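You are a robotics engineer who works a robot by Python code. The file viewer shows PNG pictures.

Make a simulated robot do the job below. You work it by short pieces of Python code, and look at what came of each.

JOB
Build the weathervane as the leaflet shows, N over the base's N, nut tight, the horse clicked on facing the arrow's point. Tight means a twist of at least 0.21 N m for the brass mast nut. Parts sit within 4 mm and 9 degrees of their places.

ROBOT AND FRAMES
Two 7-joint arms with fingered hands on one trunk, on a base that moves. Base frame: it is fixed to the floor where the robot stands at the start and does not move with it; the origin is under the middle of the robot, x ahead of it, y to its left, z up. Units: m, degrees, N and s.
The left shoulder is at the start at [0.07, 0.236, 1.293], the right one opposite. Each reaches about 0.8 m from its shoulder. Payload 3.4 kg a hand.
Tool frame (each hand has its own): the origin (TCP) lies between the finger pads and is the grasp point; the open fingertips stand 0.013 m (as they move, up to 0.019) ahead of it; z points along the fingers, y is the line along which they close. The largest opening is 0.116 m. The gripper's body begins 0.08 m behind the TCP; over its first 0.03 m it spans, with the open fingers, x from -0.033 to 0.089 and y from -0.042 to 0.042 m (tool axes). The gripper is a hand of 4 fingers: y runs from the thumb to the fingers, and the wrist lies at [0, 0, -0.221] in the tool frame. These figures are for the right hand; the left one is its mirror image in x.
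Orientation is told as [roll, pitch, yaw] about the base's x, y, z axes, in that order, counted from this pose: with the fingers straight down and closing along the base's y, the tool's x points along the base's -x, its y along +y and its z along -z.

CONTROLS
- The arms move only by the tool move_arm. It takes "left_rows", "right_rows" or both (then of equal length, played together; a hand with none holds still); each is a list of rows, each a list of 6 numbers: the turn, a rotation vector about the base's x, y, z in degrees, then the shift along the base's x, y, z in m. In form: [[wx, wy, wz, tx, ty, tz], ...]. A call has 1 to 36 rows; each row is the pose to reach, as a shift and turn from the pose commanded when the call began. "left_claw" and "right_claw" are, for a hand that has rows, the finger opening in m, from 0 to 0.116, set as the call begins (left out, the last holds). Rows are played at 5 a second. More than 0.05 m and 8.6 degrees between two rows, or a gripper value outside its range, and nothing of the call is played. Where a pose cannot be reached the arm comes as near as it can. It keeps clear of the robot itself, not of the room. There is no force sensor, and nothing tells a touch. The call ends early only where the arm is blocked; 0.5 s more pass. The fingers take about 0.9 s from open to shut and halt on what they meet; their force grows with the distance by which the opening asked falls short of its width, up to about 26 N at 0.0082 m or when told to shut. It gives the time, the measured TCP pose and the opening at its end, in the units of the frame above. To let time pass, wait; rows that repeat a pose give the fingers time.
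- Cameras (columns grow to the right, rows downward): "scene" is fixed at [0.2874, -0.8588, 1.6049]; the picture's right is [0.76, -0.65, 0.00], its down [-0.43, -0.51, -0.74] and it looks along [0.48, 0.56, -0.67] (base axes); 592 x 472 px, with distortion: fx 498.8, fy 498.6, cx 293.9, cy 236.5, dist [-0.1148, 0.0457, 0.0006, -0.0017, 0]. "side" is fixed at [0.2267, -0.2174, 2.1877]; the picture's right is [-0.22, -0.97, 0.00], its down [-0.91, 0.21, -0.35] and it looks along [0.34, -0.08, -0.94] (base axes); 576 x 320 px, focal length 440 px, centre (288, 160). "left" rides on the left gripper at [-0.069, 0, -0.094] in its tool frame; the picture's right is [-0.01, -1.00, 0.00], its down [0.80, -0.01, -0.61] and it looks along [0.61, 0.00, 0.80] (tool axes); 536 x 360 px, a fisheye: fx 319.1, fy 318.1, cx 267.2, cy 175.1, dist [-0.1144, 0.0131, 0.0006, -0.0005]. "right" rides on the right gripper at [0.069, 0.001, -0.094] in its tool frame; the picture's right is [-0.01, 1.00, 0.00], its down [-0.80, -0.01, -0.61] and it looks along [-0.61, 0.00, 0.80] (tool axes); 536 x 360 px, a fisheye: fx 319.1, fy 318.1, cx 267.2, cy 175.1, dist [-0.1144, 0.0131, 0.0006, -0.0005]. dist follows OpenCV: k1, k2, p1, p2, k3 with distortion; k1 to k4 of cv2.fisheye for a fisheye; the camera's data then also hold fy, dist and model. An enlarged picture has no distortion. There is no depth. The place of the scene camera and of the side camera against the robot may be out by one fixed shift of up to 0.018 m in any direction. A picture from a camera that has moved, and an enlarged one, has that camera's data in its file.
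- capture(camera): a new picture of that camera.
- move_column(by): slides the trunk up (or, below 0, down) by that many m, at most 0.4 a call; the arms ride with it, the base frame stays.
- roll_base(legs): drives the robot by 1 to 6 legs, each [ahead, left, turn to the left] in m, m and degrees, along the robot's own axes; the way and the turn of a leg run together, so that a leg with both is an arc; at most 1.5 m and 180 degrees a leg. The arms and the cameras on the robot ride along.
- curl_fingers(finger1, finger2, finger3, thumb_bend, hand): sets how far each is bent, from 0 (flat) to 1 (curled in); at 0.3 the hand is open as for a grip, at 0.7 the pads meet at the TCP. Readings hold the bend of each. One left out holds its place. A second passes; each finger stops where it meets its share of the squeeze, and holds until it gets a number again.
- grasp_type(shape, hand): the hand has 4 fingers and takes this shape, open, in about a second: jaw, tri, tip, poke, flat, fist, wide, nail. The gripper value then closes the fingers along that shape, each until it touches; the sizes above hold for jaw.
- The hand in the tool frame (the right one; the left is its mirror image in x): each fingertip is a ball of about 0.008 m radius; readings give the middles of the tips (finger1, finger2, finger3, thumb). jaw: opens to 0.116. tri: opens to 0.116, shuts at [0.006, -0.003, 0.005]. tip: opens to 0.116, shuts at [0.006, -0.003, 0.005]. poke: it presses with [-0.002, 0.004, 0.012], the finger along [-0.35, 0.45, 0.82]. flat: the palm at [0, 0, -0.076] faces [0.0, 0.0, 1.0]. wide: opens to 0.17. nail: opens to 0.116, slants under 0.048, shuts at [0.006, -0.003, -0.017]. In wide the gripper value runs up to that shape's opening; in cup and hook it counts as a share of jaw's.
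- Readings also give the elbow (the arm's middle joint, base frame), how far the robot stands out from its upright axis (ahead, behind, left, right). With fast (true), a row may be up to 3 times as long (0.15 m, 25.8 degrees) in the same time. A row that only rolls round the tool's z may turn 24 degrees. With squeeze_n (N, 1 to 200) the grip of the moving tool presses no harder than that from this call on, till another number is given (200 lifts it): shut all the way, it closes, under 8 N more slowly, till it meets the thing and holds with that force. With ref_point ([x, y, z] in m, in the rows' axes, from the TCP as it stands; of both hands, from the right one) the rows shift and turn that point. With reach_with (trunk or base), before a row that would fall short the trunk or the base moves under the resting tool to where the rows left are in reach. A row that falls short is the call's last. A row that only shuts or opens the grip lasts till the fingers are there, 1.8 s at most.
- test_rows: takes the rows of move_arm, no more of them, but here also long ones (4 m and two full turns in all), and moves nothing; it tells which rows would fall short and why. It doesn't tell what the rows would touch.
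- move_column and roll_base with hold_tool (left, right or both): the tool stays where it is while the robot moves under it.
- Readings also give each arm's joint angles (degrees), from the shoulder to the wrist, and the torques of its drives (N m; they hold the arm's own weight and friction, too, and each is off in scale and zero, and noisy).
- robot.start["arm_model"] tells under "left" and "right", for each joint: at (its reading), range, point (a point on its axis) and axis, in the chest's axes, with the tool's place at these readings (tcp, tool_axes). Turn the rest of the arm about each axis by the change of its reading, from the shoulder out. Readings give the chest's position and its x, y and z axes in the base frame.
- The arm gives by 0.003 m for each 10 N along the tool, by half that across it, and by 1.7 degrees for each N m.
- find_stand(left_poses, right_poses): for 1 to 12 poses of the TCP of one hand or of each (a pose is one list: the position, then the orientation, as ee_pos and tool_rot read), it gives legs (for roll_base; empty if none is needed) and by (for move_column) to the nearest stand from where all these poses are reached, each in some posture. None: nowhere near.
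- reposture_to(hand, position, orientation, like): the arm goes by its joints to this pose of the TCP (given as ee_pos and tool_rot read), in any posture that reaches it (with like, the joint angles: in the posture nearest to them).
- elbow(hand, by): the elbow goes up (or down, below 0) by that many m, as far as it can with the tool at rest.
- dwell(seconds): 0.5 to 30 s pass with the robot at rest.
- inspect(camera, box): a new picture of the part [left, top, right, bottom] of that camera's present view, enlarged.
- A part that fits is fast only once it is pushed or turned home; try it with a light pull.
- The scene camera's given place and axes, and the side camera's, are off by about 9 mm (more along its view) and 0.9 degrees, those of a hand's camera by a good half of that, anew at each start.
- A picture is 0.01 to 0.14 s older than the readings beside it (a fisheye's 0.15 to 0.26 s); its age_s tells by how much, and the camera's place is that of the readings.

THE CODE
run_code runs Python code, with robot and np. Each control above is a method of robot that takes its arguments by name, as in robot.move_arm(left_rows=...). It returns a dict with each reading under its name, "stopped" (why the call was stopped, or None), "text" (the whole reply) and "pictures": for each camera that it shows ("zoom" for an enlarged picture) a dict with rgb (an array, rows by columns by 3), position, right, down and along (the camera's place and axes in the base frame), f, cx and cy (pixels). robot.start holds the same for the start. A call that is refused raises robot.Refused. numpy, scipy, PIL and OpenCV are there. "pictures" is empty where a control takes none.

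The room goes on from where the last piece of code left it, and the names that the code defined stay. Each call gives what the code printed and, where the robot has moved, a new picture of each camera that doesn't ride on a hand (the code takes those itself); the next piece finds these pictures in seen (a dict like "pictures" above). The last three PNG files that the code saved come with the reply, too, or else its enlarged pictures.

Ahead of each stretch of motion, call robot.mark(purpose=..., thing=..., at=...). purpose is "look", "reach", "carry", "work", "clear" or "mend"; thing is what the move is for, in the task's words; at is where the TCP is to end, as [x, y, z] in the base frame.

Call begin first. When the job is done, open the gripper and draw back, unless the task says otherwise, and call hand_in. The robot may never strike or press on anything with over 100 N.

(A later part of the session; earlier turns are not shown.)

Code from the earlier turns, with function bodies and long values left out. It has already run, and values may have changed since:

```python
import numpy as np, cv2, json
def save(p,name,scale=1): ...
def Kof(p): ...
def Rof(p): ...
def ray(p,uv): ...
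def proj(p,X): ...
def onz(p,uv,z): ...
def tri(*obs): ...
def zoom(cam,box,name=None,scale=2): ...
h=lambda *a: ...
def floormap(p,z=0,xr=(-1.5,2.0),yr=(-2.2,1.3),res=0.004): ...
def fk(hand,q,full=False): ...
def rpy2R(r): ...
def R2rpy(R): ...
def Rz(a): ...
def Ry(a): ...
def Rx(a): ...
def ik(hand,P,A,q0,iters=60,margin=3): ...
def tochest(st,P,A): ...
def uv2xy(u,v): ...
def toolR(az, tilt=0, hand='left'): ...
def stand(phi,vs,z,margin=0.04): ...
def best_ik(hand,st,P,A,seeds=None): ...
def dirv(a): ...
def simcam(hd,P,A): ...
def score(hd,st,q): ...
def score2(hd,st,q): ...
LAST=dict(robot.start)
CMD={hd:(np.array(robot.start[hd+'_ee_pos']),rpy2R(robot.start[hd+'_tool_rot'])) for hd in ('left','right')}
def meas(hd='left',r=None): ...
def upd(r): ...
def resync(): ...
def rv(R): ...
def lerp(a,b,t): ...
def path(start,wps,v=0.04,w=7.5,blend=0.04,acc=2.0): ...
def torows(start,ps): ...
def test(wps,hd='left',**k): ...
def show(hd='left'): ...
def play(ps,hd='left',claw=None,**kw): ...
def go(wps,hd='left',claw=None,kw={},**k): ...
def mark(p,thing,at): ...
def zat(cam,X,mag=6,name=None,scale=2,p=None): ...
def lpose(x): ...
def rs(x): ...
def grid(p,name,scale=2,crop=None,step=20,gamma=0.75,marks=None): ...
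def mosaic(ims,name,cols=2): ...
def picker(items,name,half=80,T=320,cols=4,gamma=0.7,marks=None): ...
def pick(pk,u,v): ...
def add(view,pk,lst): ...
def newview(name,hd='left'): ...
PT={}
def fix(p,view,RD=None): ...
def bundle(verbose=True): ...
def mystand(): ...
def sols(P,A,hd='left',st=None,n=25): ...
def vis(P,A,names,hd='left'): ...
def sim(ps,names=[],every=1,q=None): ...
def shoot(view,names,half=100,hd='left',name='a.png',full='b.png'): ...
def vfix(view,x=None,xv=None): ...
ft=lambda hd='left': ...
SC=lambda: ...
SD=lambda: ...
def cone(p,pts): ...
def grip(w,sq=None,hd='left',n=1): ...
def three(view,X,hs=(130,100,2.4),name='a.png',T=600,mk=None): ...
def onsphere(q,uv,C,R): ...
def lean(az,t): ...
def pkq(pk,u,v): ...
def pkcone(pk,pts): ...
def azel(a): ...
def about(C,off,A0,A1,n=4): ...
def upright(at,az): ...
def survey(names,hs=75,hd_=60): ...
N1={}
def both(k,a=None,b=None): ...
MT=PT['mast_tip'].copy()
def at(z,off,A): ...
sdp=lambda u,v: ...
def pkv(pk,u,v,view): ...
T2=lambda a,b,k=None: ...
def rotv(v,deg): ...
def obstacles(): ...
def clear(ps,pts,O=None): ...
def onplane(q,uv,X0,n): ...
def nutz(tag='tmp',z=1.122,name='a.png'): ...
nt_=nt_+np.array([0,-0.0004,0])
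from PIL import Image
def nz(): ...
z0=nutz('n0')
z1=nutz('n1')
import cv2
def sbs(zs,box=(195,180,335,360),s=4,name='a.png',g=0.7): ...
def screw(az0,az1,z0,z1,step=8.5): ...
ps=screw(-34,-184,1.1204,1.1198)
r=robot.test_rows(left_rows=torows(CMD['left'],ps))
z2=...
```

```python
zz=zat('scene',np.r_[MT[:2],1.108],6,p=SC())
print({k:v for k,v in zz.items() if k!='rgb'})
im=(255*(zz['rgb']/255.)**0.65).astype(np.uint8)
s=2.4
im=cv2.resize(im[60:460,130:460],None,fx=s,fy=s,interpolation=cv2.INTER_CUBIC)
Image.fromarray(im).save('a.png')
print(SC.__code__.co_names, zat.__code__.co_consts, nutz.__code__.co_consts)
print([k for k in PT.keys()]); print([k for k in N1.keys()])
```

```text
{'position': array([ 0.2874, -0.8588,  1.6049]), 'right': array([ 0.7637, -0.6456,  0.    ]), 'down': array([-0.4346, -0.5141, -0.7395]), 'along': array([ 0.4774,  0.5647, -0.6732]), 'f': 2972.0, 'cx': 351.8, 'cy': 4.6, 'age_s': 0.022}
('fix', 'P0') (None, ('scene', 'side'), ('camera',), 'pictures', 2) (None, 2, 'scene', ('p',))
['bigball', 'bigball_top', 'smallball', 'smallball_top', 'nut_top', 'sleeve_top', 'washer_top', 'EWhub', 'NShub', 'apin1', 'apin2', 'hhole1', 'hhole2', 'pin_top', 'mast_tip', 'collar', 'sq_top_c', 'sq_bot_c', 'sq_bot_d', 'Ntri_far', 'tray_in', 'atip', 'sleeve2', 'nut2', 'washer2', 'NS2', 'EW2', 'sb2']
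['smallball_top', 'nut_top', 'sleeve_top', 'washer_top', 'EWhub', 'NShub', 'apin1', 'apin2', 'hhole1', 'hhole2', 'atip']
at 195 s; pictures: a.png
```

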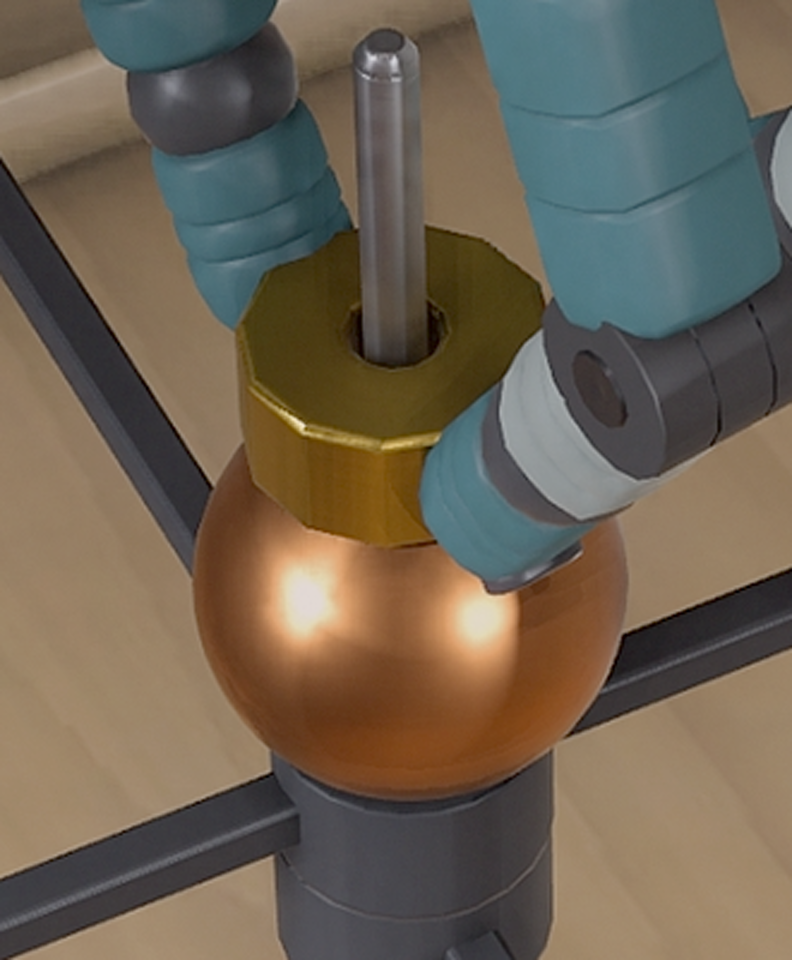

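```python
def sweep(az0,az1,z0,z1,step=20,acc=2):
    D=abs(az1-az0)
    n=int(np.ceil(D/step+acc))
    k=np.arange(1,n+1)
    sp=np.minimum(1,np.minimum(k/(acc+1),(n+1-k)/(acc+1)))
    s=np.cumsum(sp); s/=s[-1]
    return [(at(z0+(z1-z0)*u,nt_,toolR(az0+(az1-az0)*u,0)),toolR(az0+(az1-az0)*u,0)) for u in s]
ps=sweep(-184,146,1.1198,1.1193,step=20)
print(len(ps))
r=robot.test_rows(left_rows=torows(CMD['left'],ps)); print(r['text'][:300])
print(torows(CMD['left'],ps)[7:11])
```

```text
19
every row is in reach
left fingertips at the last pose, as now bent (base frame): [[0.561, -0.516, 1.116], [0.599, -0.526, 1.12], [0.606, -0.517, 1.12], [0.582, -0.486, 1.115]]
[[0.0, 0.0, 135.8823529411765, -0.028930508875417704, 0.014317659377995173, -0.00020588235294116686], [0.0, 0.0, 155.2941176470588, -0.03260053750721148, 0.009734038237960263, -0.00023529411764688923], [0.0, 0.0, 174.7058823529412, -0.03453855280103735, 0.004191224003795568, -0.0002647058823526116], [0.0, 0.0, 194.1176470588235, -0.0345242196061335, -0.001680614504975253, -0.00029411764705855603]]
at 195 s; pictures: scene, side
```

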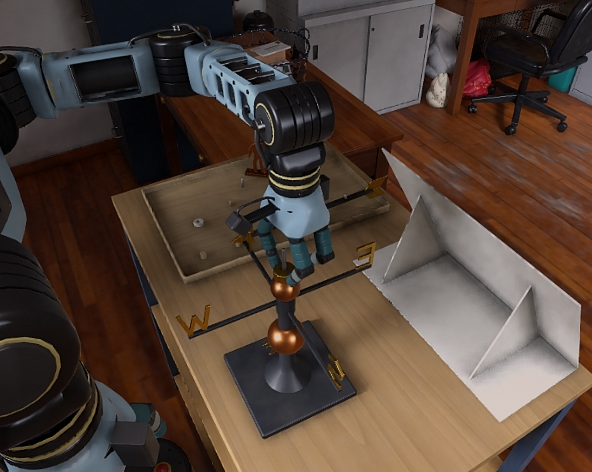

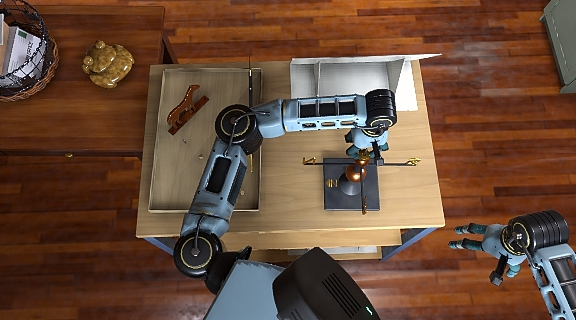

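```python
mark('reach','brass mast nut',ps[-1][0])
grip(0.05)
play(ps,fast=True)
mark('work','brass mast nut',ps[-1][0])
grip(0.013,22)
print(LAST['left_fingertips'],LAST['left_joint torques'])
z3=nutz('n3'); sbs([z0,z2,z3],s=3)
```

```text
t 196.0 pos [ 0.5894 -0.5017  1.1197] rot [-0.5, -0.1, 176.0] err mm [-3.   4.4 -1.1] deg [ 0.51  0.06 -0.  ] w 0.0498 
 q [92.2, 19.7, -83.3, 80.9, -89.1, 97.9, -171.3] tau [12.59, 0.65, 6.01, 0.2, -0.04, 0.09, 0.13] chest [0.1754, -0.2085, 1.2903] stopped None
[[-0.0194, 0.033, 0.0049], [0.0192, 0.0316, 0.0052], [0.0188, -0.0326, 0.0052], [-0.0176, -0.0327, 0.0053]] [0.53, 0.53, 0.54, 0.53]
t 200.4 pos [ 0.5864 -0.5112  1.1204] rot [-0.1, -0.3, 146.1] err mm [-3.1  3.4  0.1] deg [0.25 0.19 0.1 ] w 0.0504 
 q [97.2, 17.9, -90.2, 78.4, -83.5, 93.5, 158.0] tau [12.76, 0.84, 5.84, -0.64, -0.06, 0.12, 0.15] chest [0.1758, -0.2101, 1.288] stopped None
t 201.7 pos [ 0.588  -0.5117  1.1196] rot [-0.1, -0.3, 146.0] err mm [-1.5  2.9 -0.7] deg [ 0.25  0.19 -0.  ] w 0.023 
 q [97.2, 18.0, -90.2, 78.6, -83.6, 93.3, 157.9] tau [13.84, 1.63, 6.73, -0.2, 0.1, 0.05, 0.16] chest [0.1763, -0.2102, 1.288] stopped None
[[-0.0189, 0.0187, 0.0043], [0.0192, 0.0051, -0.001], [0.0191, -0.0048, -0.0017], [-0.0195, -0.0186, 0.004]] [0.62, 0.73, 0.73, 0.61]
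[[-0.0189, 0.0187, 0.0043], [0.0192, 0.0051, -0.001], [0.0191, -0.0048, -0.0017], [-0.0195, -0.0186, 0.004]] [13.84, 1.63, 6.73, -0.2, 0.1, 0.05, 0.16]
at 202 s; pictures: scene, side, a.png
```

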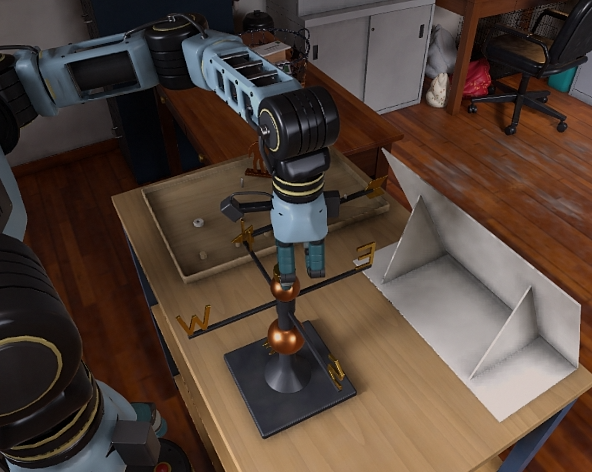

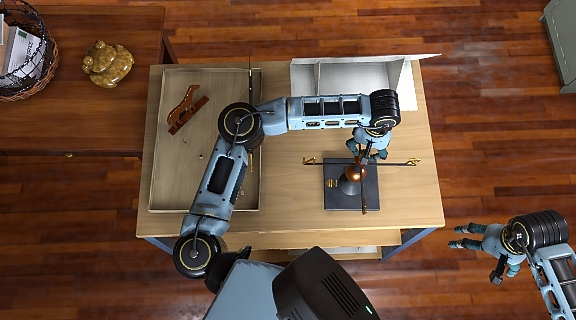

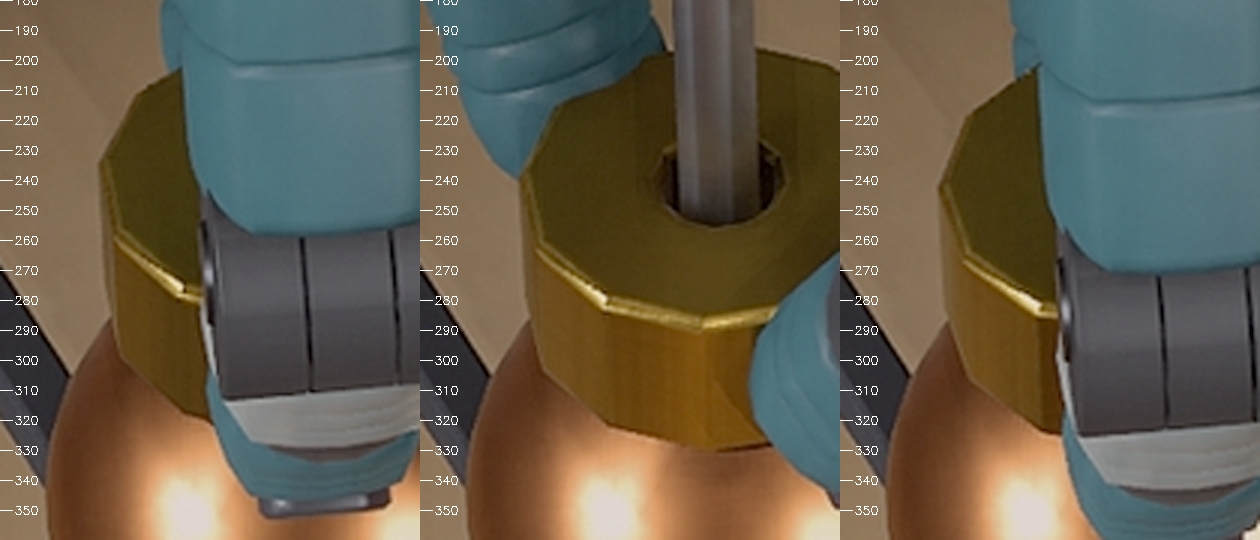

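```python
ps=sweep(146,-64,1.1193,1.1184,step=12,acc=1)
print(len(ps))
mark('work','brass mast nut',ps[-1][0])
play(ps,fast=True)
print(LAST['left_fingertips'],LAST['left_joint torques'])
z4=nutz('n4'); sbs([z0,z3,z4],s=3)
```

```text
19
t 206.2 pos [ 0.564  -0.4851  1.1184] rot [0.2, 0.0, -64.1] err mm [-3.5  4.  -1. ] deg [ 0.09 -0.18 -0.1 ] w 0.0219 
 q [93.2, 22.7, -84.8, 90.0, -87.2, 96.4, -45.3] tau [13.17, 2.28, 6.7, -0.7, -0.6, 0.11, 0.12] chest [0.1753, -0.2101, 1.288] stopped None
[[-0.0189, 0.0187, 0.0043], [0.0192, 0.0051, -0.001], [0.0191, -0.0048, -0.0017], [-0.0181, -0.0189, 0.004]] [13.17, 2.28, 6.7, -0.7, -0.6, 0.11, 0.12]
at 206 s; pictures: scene, side, a.png
```

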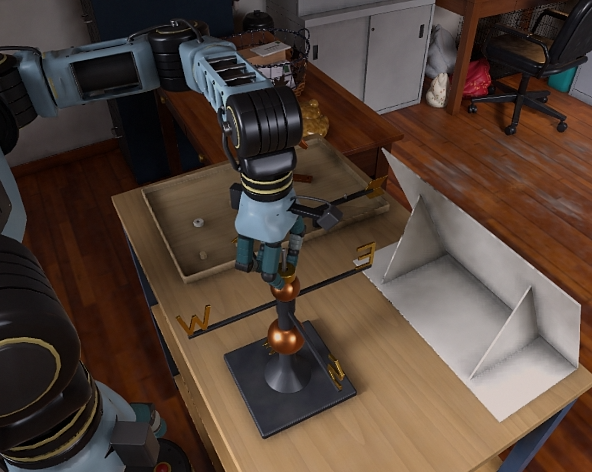

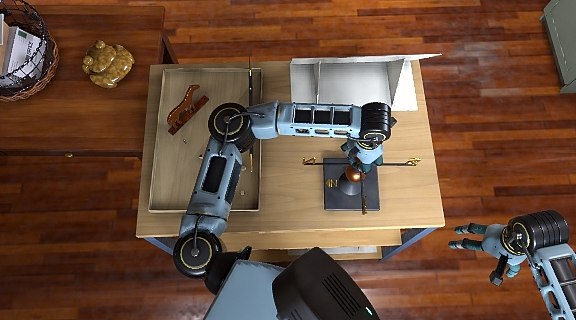

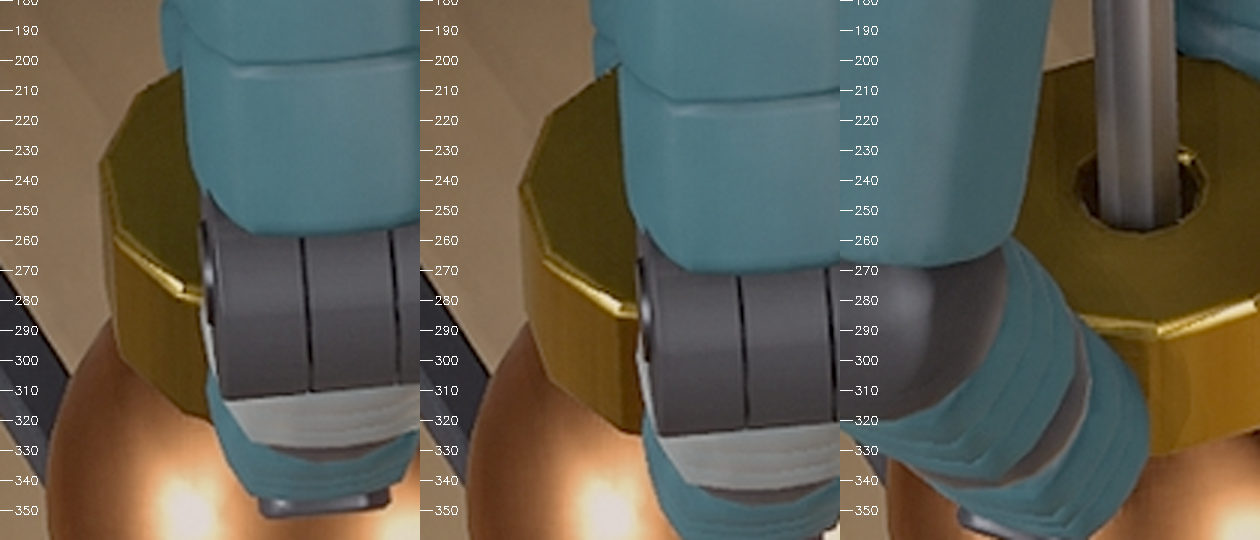

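```python
ps=sweep(-64,-180,1.1184,1.1178,step=8.4,acc=0)
print(len(ps))
mark('work','brass mast nut',ps[-1][0])
play(ps)
print(LAST['left_fingertips'],LAST['left_joint torques'])
z5=nutz('n5'); sbs([z2,z4,z5],s=3)
```

```text
14
t 209.7 pos [ 0.5897 -0.5016  1.1195] rot [-0.4, -0.1, -179.9] err mm [-2.8  3.3  0.7] deg [0.4 0.1 0.1] w 0.0217 
 q [92.2, 19.9, -83.6, 81.3, -89.0, 97.6, -167.1] tau [13.56, 0.84, 6.48, -0.08, -0.31, -0.01, 0.07] chest [0.1758, -0.21, 1.288] stopped None
[[-0.0189, 0.0187, 0.0043], [0.0192, 0.0051, -0.001], [0.0191, -0.0048, -0.0017], [-0.0181, -0.0189, 0.004]] [13.56, 0.84, 6.48, -0.08, -0.31, -0.01, 0.07]
at 210 s; pictures: scene, side, a.png
```

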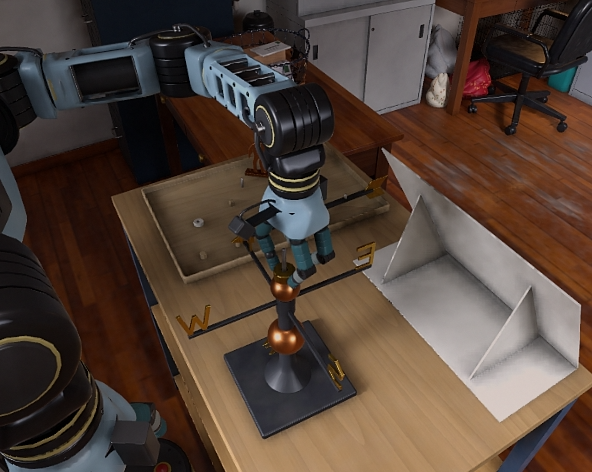

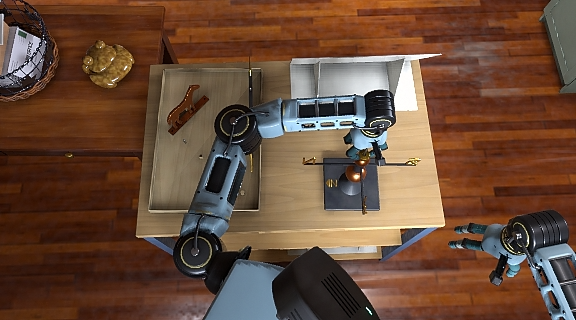

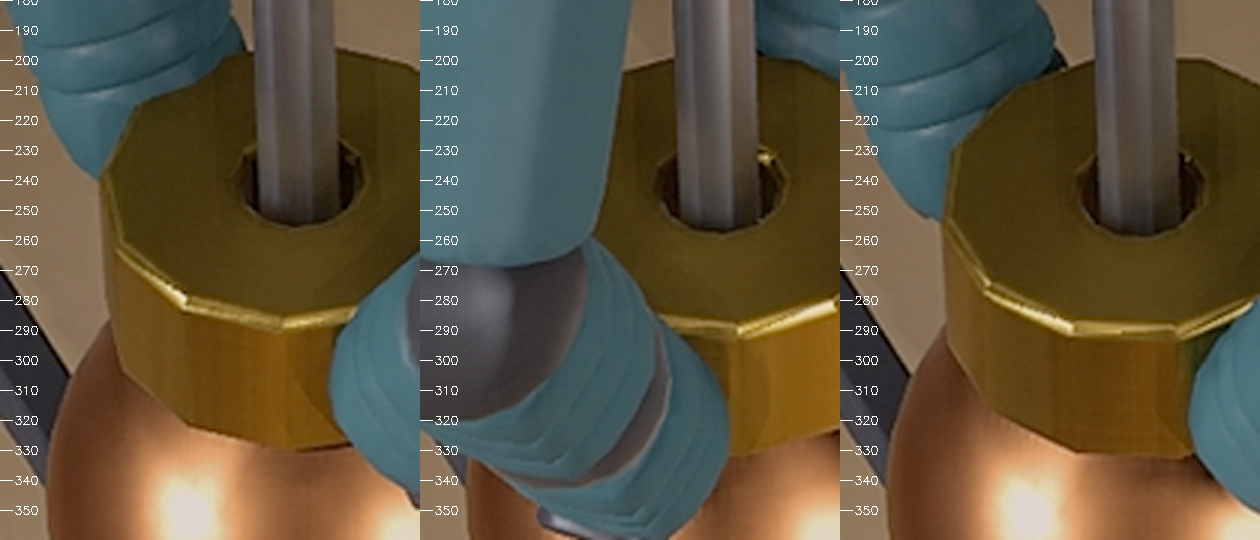

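```python
ps=sweep(-180,150,1.1178,1.1180,step=20)
mark('reach','brass mast nut',ps[-1][0])
grip(0.05)
play(ps,fast=True)
ps=sweep(150,60,1.1180,1.1176,step=8.4,acc=0)
mark('work','brass mast nut',ps[-1][0])
grip(0.013,200)
print(LAST['left_fingertips'],LAST['left_joint torques'])
z6=nutz('n6')
play(ps)
print(LAST['left_fingertips'],LAST['left_joint torques'])
z7=nutz('n7'); sbs([z5,z6,z7],box=(215,180,375,360),s=3)
```

```text
t 211.0 pos [ 0.5898 -0.5018  1.1199] rot [-0.4, -0.1, -179.9] err mm [-2.7  3.1  1.1] deg [0.4 0.1 0.1] w 0.05 
 q [92.2, 19.9, -83.5, 81.2, -89.0, 97.7, -167.1] tau [12.61, 1.18, 5.95, 0.12, -0.04, 0.07, 0.11] chest [0.1758, -0.2101, 1.288] stopped None
[[-0.0188, 0.0323, 0.0051], [0.0185, 0.0321, 0.005], [0.0188, -0.0321, 0.0041], [-0.0177, -0.034, 0.0039]] [0.53, 0.53, 0.54, 0.52]
t 215.4 pos [ 0.5869 -0.5098  1.119 ] rot [-0.5, 0.0, 150.0] err mm [-3.2  3.8  0. ] deg [ 0.43 -0.25 -0.  ] w 0.0504 
 q [97.7, 18.1, -90.6, 78.9, -83.4, 93.4, 162.3] tau [13.1, 1.81, 5.86, -0.24, -0.08, 0.13, 0.14] chest [0.1767, -0.2091, 1.2858] stopped None
t 216.5 pos [ 0.5864 -0.5102  1.1188] rot [-0.4, 0.0, 150.0] err mm [-3.7  3.4 -0.2] deg [ 0.35 -0.2  -0.  ] w 0.0234 
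 q [97.6, 18.2, -90.6, 79.2, -83.5, 93.3, 162.2] tau [13.8, 1.82, 6.94, -1.35, -0.57, -0.29, 0.12] chest [0.175, -0.2084, 1.2865] stopped None
[[-0.0193, 0.0203, 0.0039], [0.019, 0.0058, -0.0012], [0.0191, -0.0052, -0.0008], [-0.0176, -0.0183, 0.0044]] [0.62, 0.73, 0.73, 0.61]
[[-0.0193, 0.0203, 0.0039], [0.019, 0.0058, -0.0012], [0.0191, -0.0052, -0.0008], [-0.0176, -0.0183, 0.0044]] [13.8, 1.82, 6.94, -1.35, -0.57, -0.29, 0.12]
t 219.4 pos [ 0.5643 -0.5179  1.1181] rot [-0.2, -0.1, 60.2] err mm [-2.   1.9 -0.5] deg [-0.01 -0.22  0.2 ] w 0.0225 
 q [95.8, 16.2, -88.0, 80.8, -85.5, 94.5, 76.2] tau [12.46, 2.35, 6.14, -0.47, -0.02, 0.77, 0.07] chest [0.1754, -0.2106, 1.2868] stopped None
[[-0.0188, 0.0195, 0.0039], [0.019, 0.0058, -0.0012], [0.0191, -0.0052, -0.0008], [-0.0198, -0.0176, 0.0031]] [12.46, 2.35, 6.14, -0.47, -0.02, 0.77, 0.07]
at 219 s; pictures: scene, side, a.png
```

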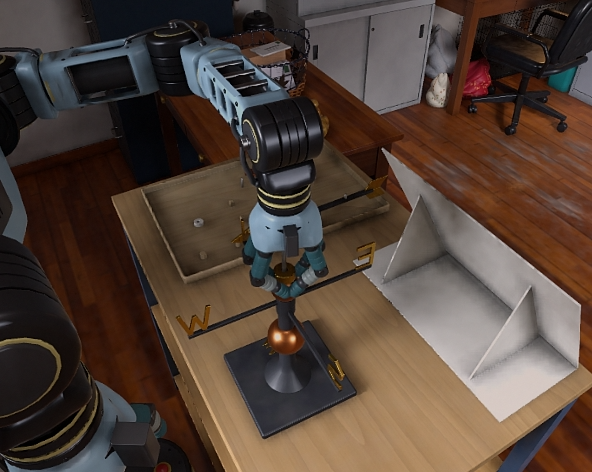

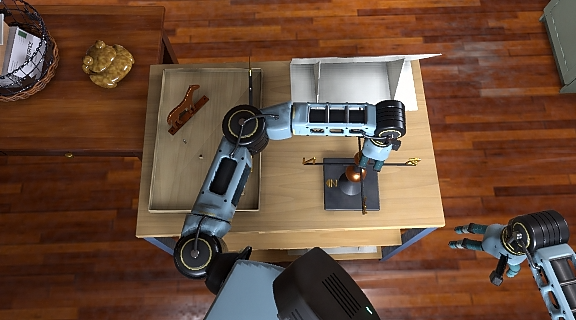

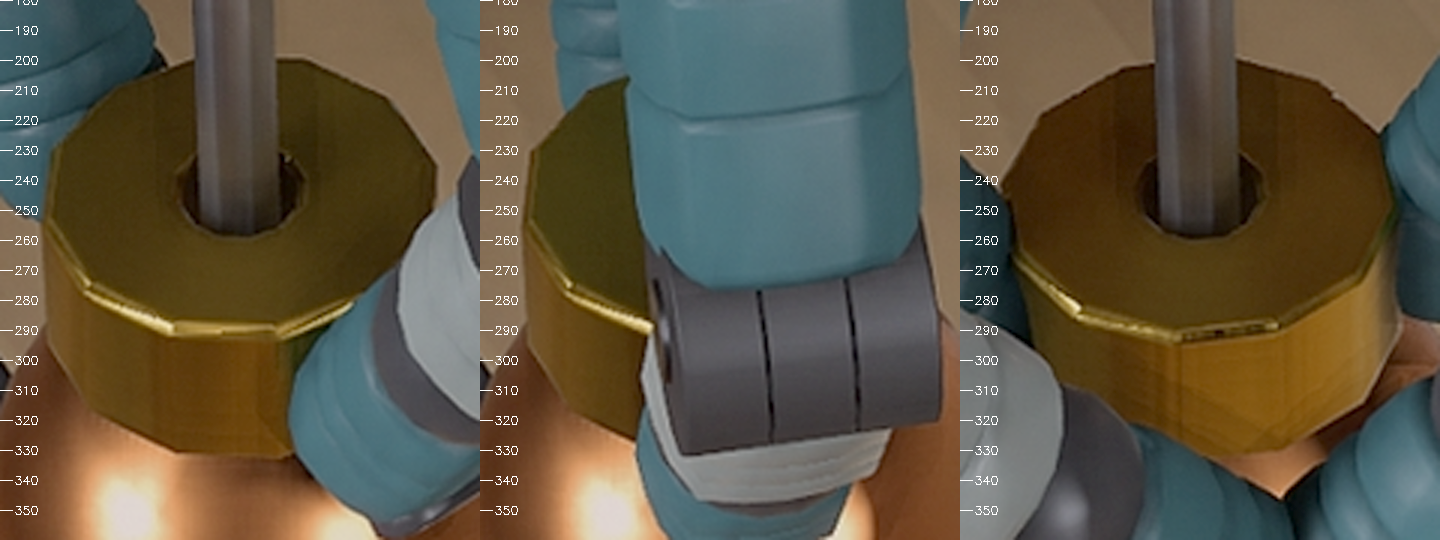

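```python
def tq(n=6):
    return LAST['left_joint torques']
ps=sweep(60,-15,1.1176,1.1173,step=8.4,acc=0)
mark('work','brass mast nut',ps[-1][0])
play(ps)
print(LAST['left_fingertips'],LAST['left_joint torques'])
z8=nutz('n8'); sbs([z7,z8],box=(195,180,395,360),s=3)
```

```text
t 221.8 pos [ 0.5548 -0.4972  1.117 ] rot [0.3, 0.2, -15.2] err mm [-3.5  3.  -1.3] deg [ 0.34  0.11 -0.2 ] w 0.0225 
 q [94.3, 20.0, -85.8, 87.6, -86.1, 95.7, 3.8] tau [13.11, 2.39, 6.09, -1.09, -0.7, 0.63, 0.1] chest [0.1748, -0.2092, 1.2867] stopped None
[[-0.0188, 0.0195, 0.0039], [0.019, 0.0058, -0.0012], [0.0191, -0.0052, -0.0008], [-0.0184, -0.0183, 0.003]] [13.11, 2.39, 6.09, -1.09, -0.7, 0.63, 0.1]
at 222 s; pictures: scene, side, a.png
```

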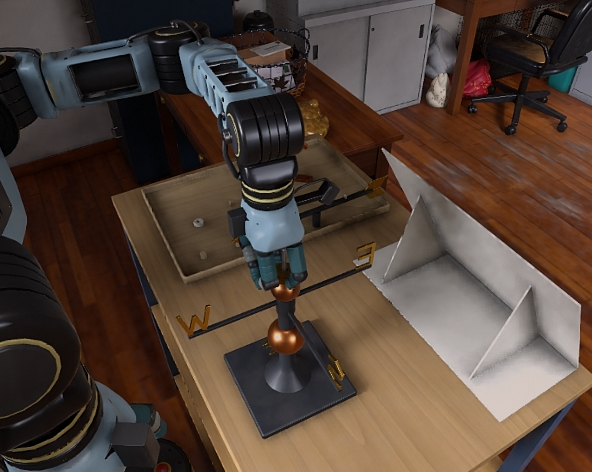

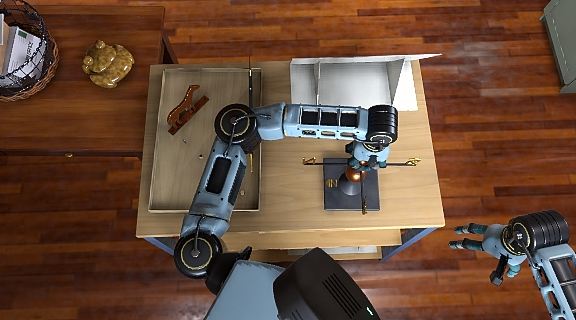

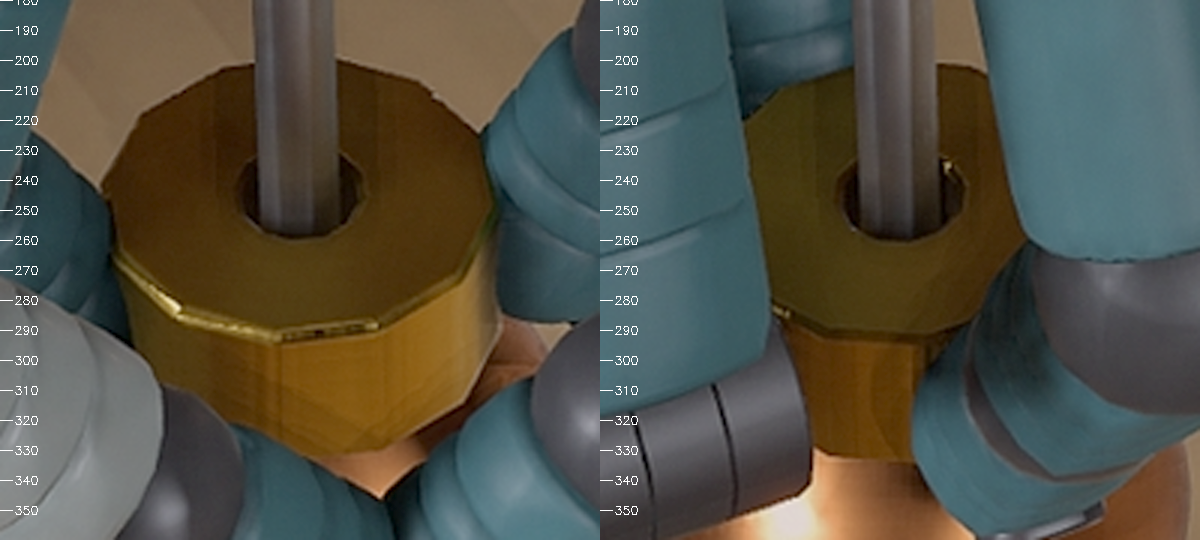

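```python
ps=sweep(-15,-90,1.1173,1.1171,step=8.4,acc=0)
mark('work','brass mast nut',ps[-1][0])
play(ps)
print(LAST['left_fingertips'],LAST['left_joint torques'])
z9=nutz('n9'); sbs([z8,z9],box=(195,180,395,360),s=3)
```

```text
t 224.2 pos [ 0.5713 -0.4824  1.1186] rot [-0.1, 0.1, -90.1] err mm [-3.9  5.   0.5] deg [ 0.1  0.1 -0.1] w 0.0225 
 q [93.3, 23.4, -85.2, 89.3, -87.0, 96.2, -72.7] tau [13.39, 1.89, 6.15, -0.64, -0.81, 0.23, 0.08] chest [0.1743, -0.2104, 1.2883] stopped None
[[-0.0188, 0.0195, 0.0039], [0.019, 0.0058, -0.0012], [0.0191, -0.0052, -0.0008], [-0.0185, -0.0181, 0.0029]] [13.39, 1.89, 6.15, -0.64, -0.81, 0.23, 0.08]
at 224 s; pictures: scene, side, a.png
```

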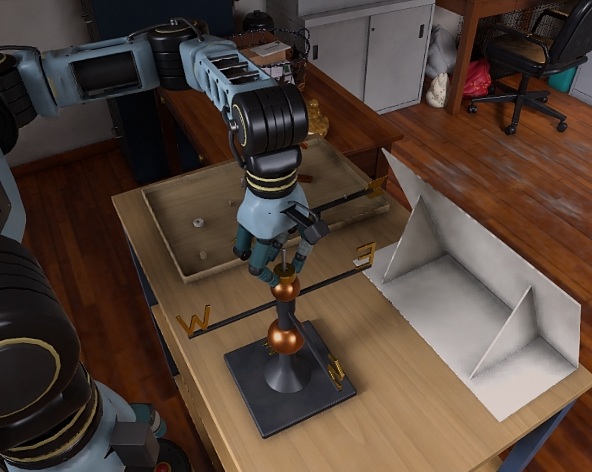

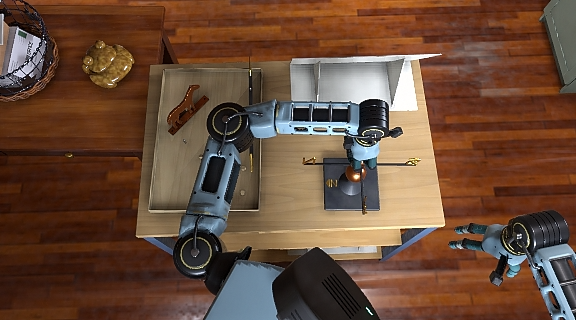

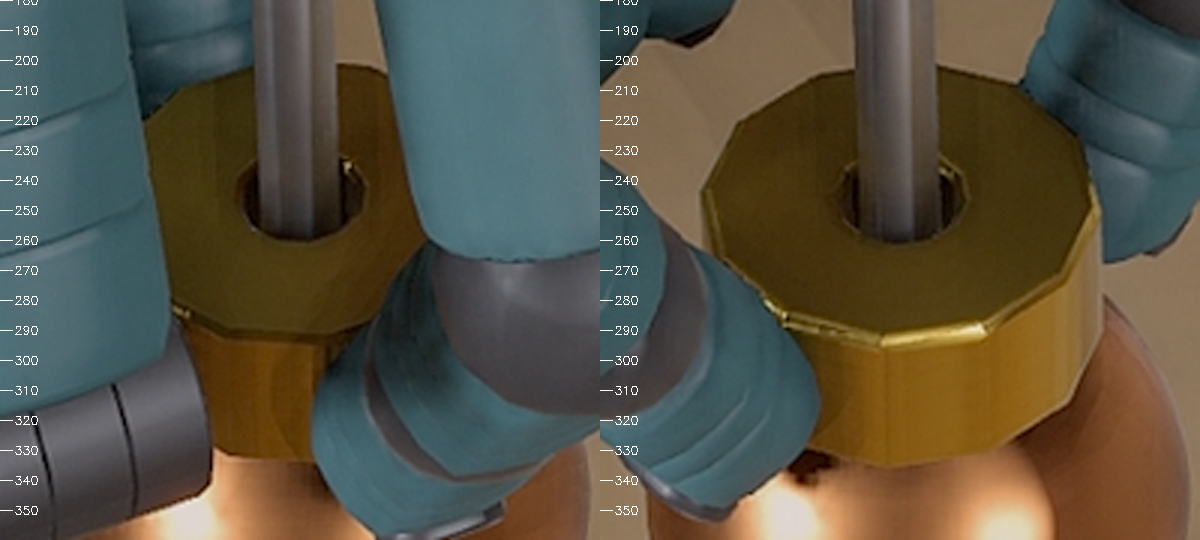

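```python
ps=sweep(-90,-180,1.1171,1.1167,step=8.4,acc=0)
mark('work','brass mast nut',ps[-1][0])
play(ps)
print(LAST['left_fingertips'],LAST['left_joint torques'])
z10=nutz('n10'); sbs([z9,z10],box=(195,180,395,360),s=3)
```

```text
t 227.0 pos [ 0.5901 -0.5002  1.1168] rot [-0.3, 0.2, -180.1] err mm [-2.4  4.7 -0.9] deg [ 0.3 -0.2 -0.1] w 0.0218 
 q [92.5, 20.0, -84.3, 81.6, -88.9, 97.0, -167.1] tau [13.92, 1.25, 6.43, -0.09, -0.51, -0.04, 0.07] chest [0.1749, -0.2088, 1.2891] stopped None
[[-0.0188, 0.0195, 0.0039], [0.019, 0.0058, -0.0012], [0.0191, -0.0052, -0.0008], [-0.0191, -0.0189, 0.0038]] [13.92, 1.25, 6.43, -0.09, -0.51, -0.04, 0.07]
at 227 s; pictures: scene, side, a.png
```

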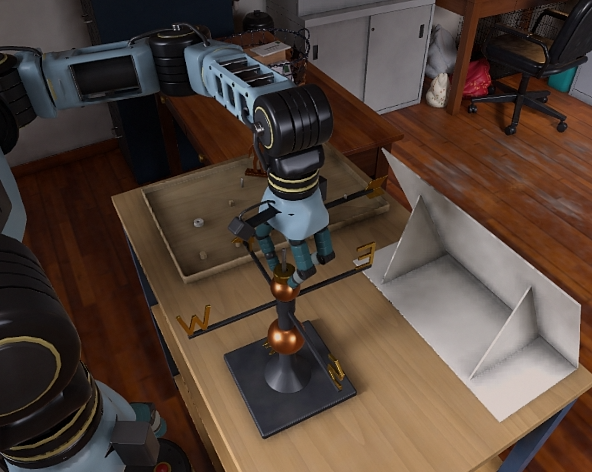

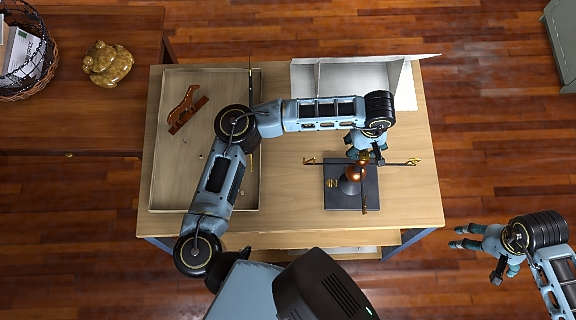

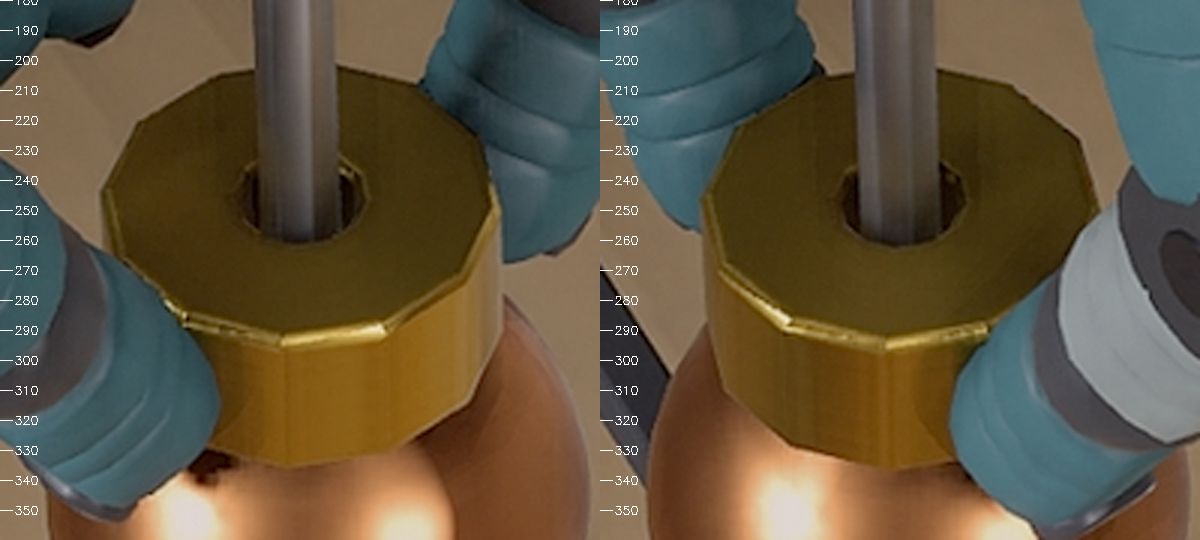

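```python
ps=sweep(-180,150,1.1167,1.1172,step=20)
mark('reach','brass mast nut',ps[-1][0])
grip(0.05)
play(ps,fast=True)
ps=sweep(150,45,1.1172,1.1168,step=8.4,acc=0)
mark('work','brass mast nut',ps[-1][0])
grip(0.013,200)
print(LAST['left_fingertips'],LAST['left_joint torques'])
z11=nutz('n11')
play(ps)
print(LAST['left_fingertips'],LAST['left_joint torques'])
z12=nutz('n12'); sbs([z10,z11,z12],box=(215,180,375,360),s=3)
```

```text
t 228.5 pos [ 0.5905 -0.5004  1.1172] rot [-0.2, 0.2, -180.1] err mm [-2.   4.5 -0.5] deg [ 0.2 -0.2 -0.1] w 0.0499 
 q [92.5, 20.1, -84.2, 81.6, -88.9, 97.1, -167.1] tau [12.65, 1.06, 5.94, 0.18, -0.03, 0.08, 0.12] chest [0.1752, -0.209, 1.2891] stopped None
[[-0.0187, 0.031, 0.0044], [0.0192, 0.0319, 0.004], [0.0194, -0.0322, 0.0041], [-0.0184, -0.0332, 0.0039]] [0.53, 0.54, 0.53, 0.52]
t 232.9 pos [ 0.5887 -0.5099  1.1183] rot [-0.5, 0.3, 150.2] err mm [-1.4  3.7  0.1] deg [ 0.28 -0.51  0.2 ] w 0.0501 
 q [96.6, 18.3, -89.9, 79.2, -84.6, 93.5, 162.5] tau [13.09, 1.63, 5.82, -0.28, -0.03, 0.1, 0.14] chest [0.1767, -0.2088, 1.29] stopped None
t 234.7 pos [ 0.5884 -0.5096  1.1178] rot [-0.5, 0.3, 150.1] err mm [-1.7  4.  -0.4] deg [ 0.28 -0.51  0.1 ] w 0.0231 
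 q [96.6, 18.2, -89.9, 79.2, -84.7, 93.4, 162.4] tau [13.43, 0.41, 6.7, -0.49, 0.01, -0.31, 0.12] chest [0.177, -0.2085, 1.29] stopped None
[[-0.0188, 0.0197, 0.0038], [0.0189, 0.0054, -0.0005], [0.0191, -0.0052, -0.0009], [-0.0188, -0.0171, 0.0032]] [0.62, 0.73, 0.73, 0.61]
[[-0.0188, 0.0197, 0.0038], [0.0189, 0.0054, -0.0005], [0.0191, -0.0052, -0.0009], [-0.0188, -0.0171, 0.0032]] [13.43, 0.41, 6.7, -0.49, 0.01, -0.31, 0.12]
t 237.8 pos [ 0.5591 -0.5146  1.1169] rot [0.1, -0.1, 45.2] err mm [-3.6  2.4 -0.9] deg [0.14 0.   0.2 ] w 0.0231 
 q [94.7, 16.5, -87.2, 81.9, -86.2, 94.7, 62.0] tau [13.1, 1.8, 5.99, -0.99, -0.48, 0.5, 0.04] chest [0.1762, -0.2093, 1.2899] stopped None
[[-0.0192, 0.019, 0.0042], [0.0189, 0.0054, -0.0005], [0.0191, -0.0052, -0.0009], [-0.018, -0.0175, 0.003]] [13.1, 1.8, 5.99, -0.99, -0.48, 0.5, 0.04]
at 238 s; pictures: scene, side, a.png
```

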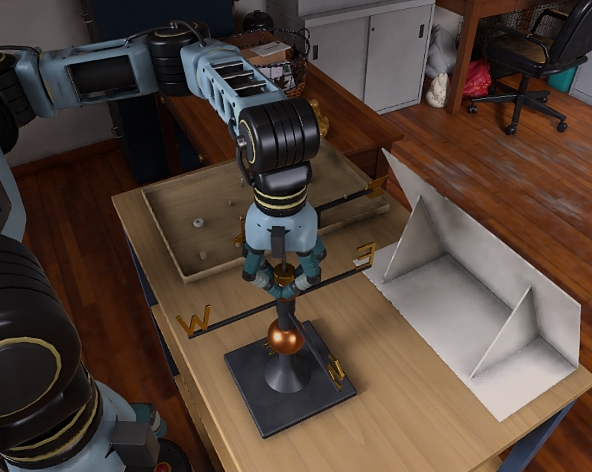

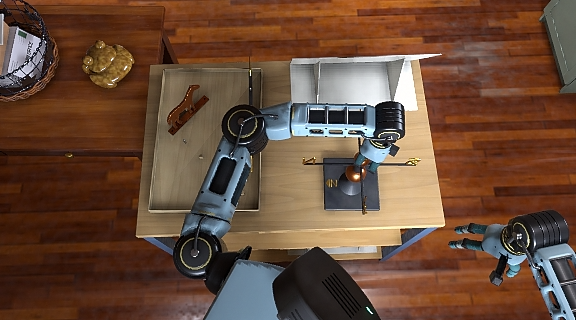

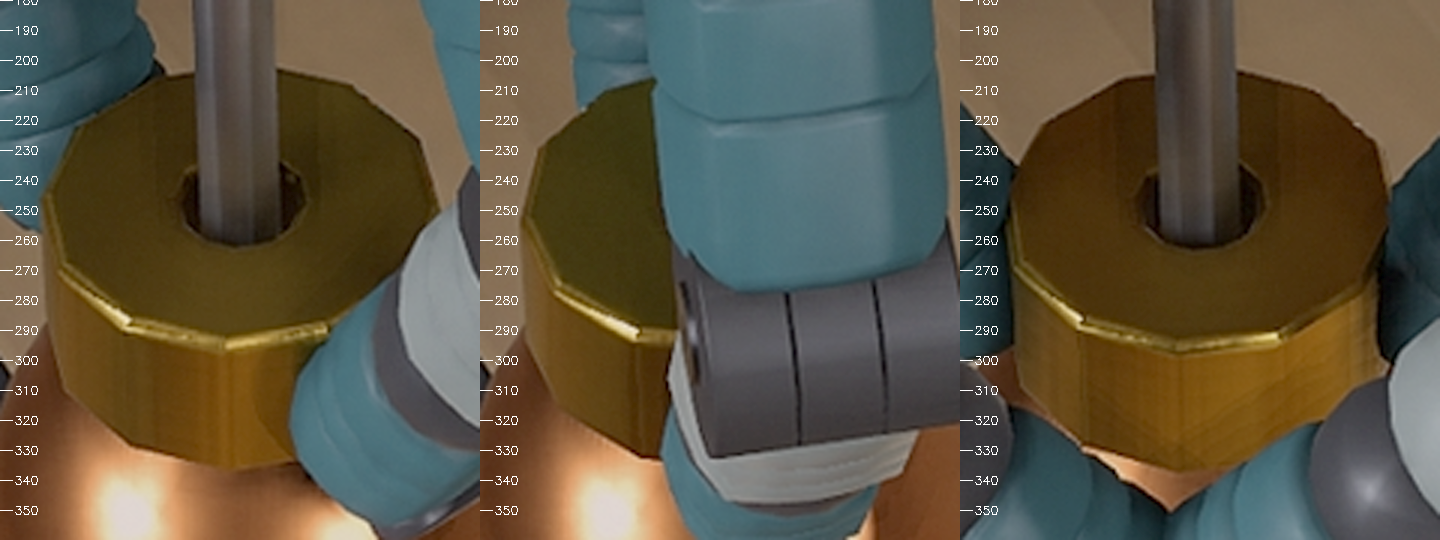

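```python
ps=sweep(45,-60,1.1168,1.1165,step=8.4,acc=0)
mark('work','brass mast nut',ps[-1][0])
play(ps)
print(LAST['left_fingertips'],LAST['left_joint torques'])
z13=nutz('n13'); sbs([z12,z13],box=(195,180,395,360),s=3)
```

```text
t 241.1 pos [ 0.5617 -0.4863  1.1168] rot [-0.1, 0.0, -60.2] err mm [-4.7  3.4 -0.7] deg [-0.05  0.09 -0.2 ] w 0.0232 
 q [92.8, 22.5, -84.9, 89.9, -87.4, 96.1, -41.4] tau [13.77, 2.39, 6.7, -0.74, -0.91, -0.25, 0.15] chest [0.1738, -0.2086, 1.2906] stopped None
[[-0.0192, 0.019, 0.0042], [0.0189, 0.0054, -0.0005], [0.0191, -0.0052, -0.0009], [-0.018, -0.0175, 0.003]] [13.77, 2.39, 6.7, -0.74, -0.91, -0.25, 0.15]
at 241 s; pictures: scene, side, a.png
```

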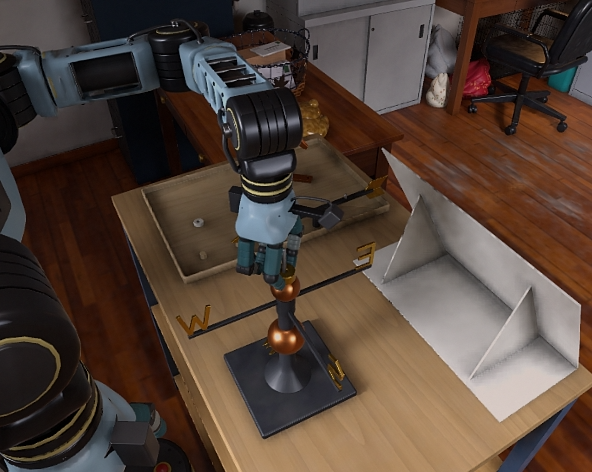

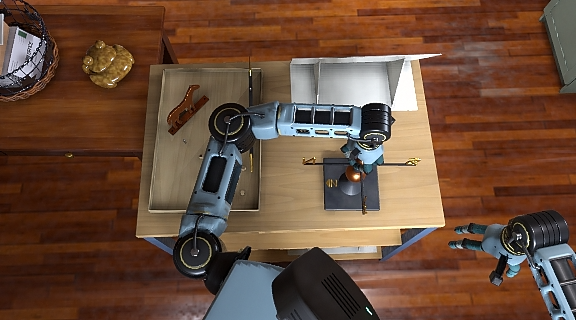

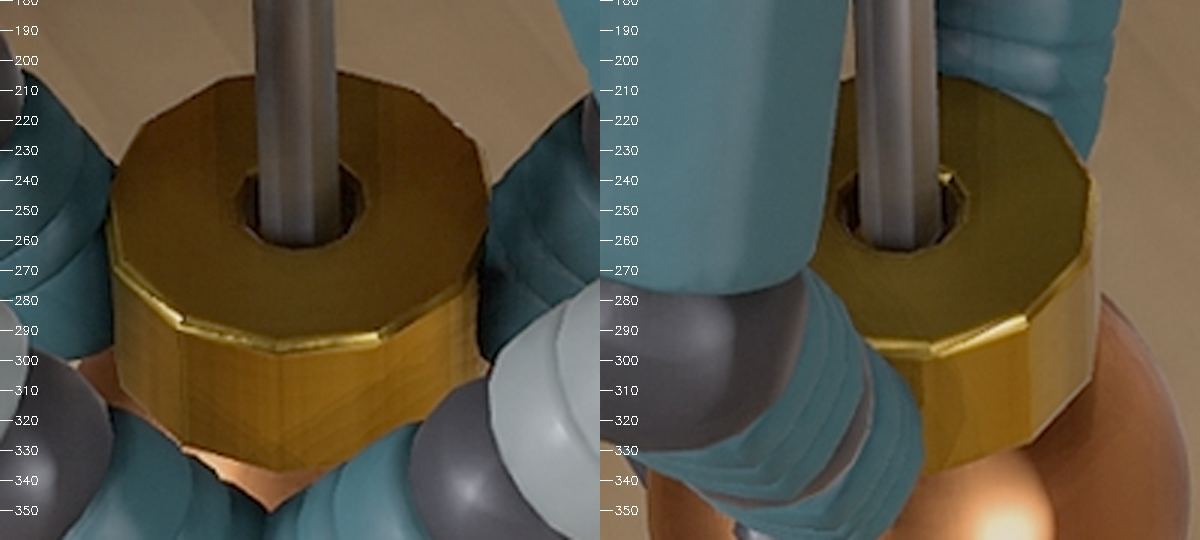

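```python
ps=sweep(-60,-165,1.1165,1.1161,step=8.4,acc=0)
mark('work','brass mast nut',ps[-1][0])
play(ps)
print(LAST['left_fingertips'],LAST['left_joint torques'])
z14=nutz('n14'); sbs([z13,z14],box=(195,180,395,360),s=3)
```

```text
t 244.4 pos [ 0.5874 -0.4967  1.1171] rot [-0.1, 0.1, -165.2] err mm [-4.5  3.6  0. ] deg [ 0.12 -0.07 -0.2 ] w 0.0222 
 q [92.0, 20.9, -83.8, 82.9, -89.2, 97.1, -152.0] tau [13.65, 0.7, 7.12, 0.3, -0.33, -0.74, 0.12] chest [0.176, -0.2077, 1.2906] stopped None
[[-0.0192, 0.019, 0.0042], [0.0189, 0.0054, -0.0005], [0.0191, -0.0052, -0.0009], [-0.0191, -0.0182, 0.0041]] [13.65, 0.7, 7.12, 0.3, -0.33, -0.74, 0.12]
at 244 s; pictures: scene, side, a.png
```

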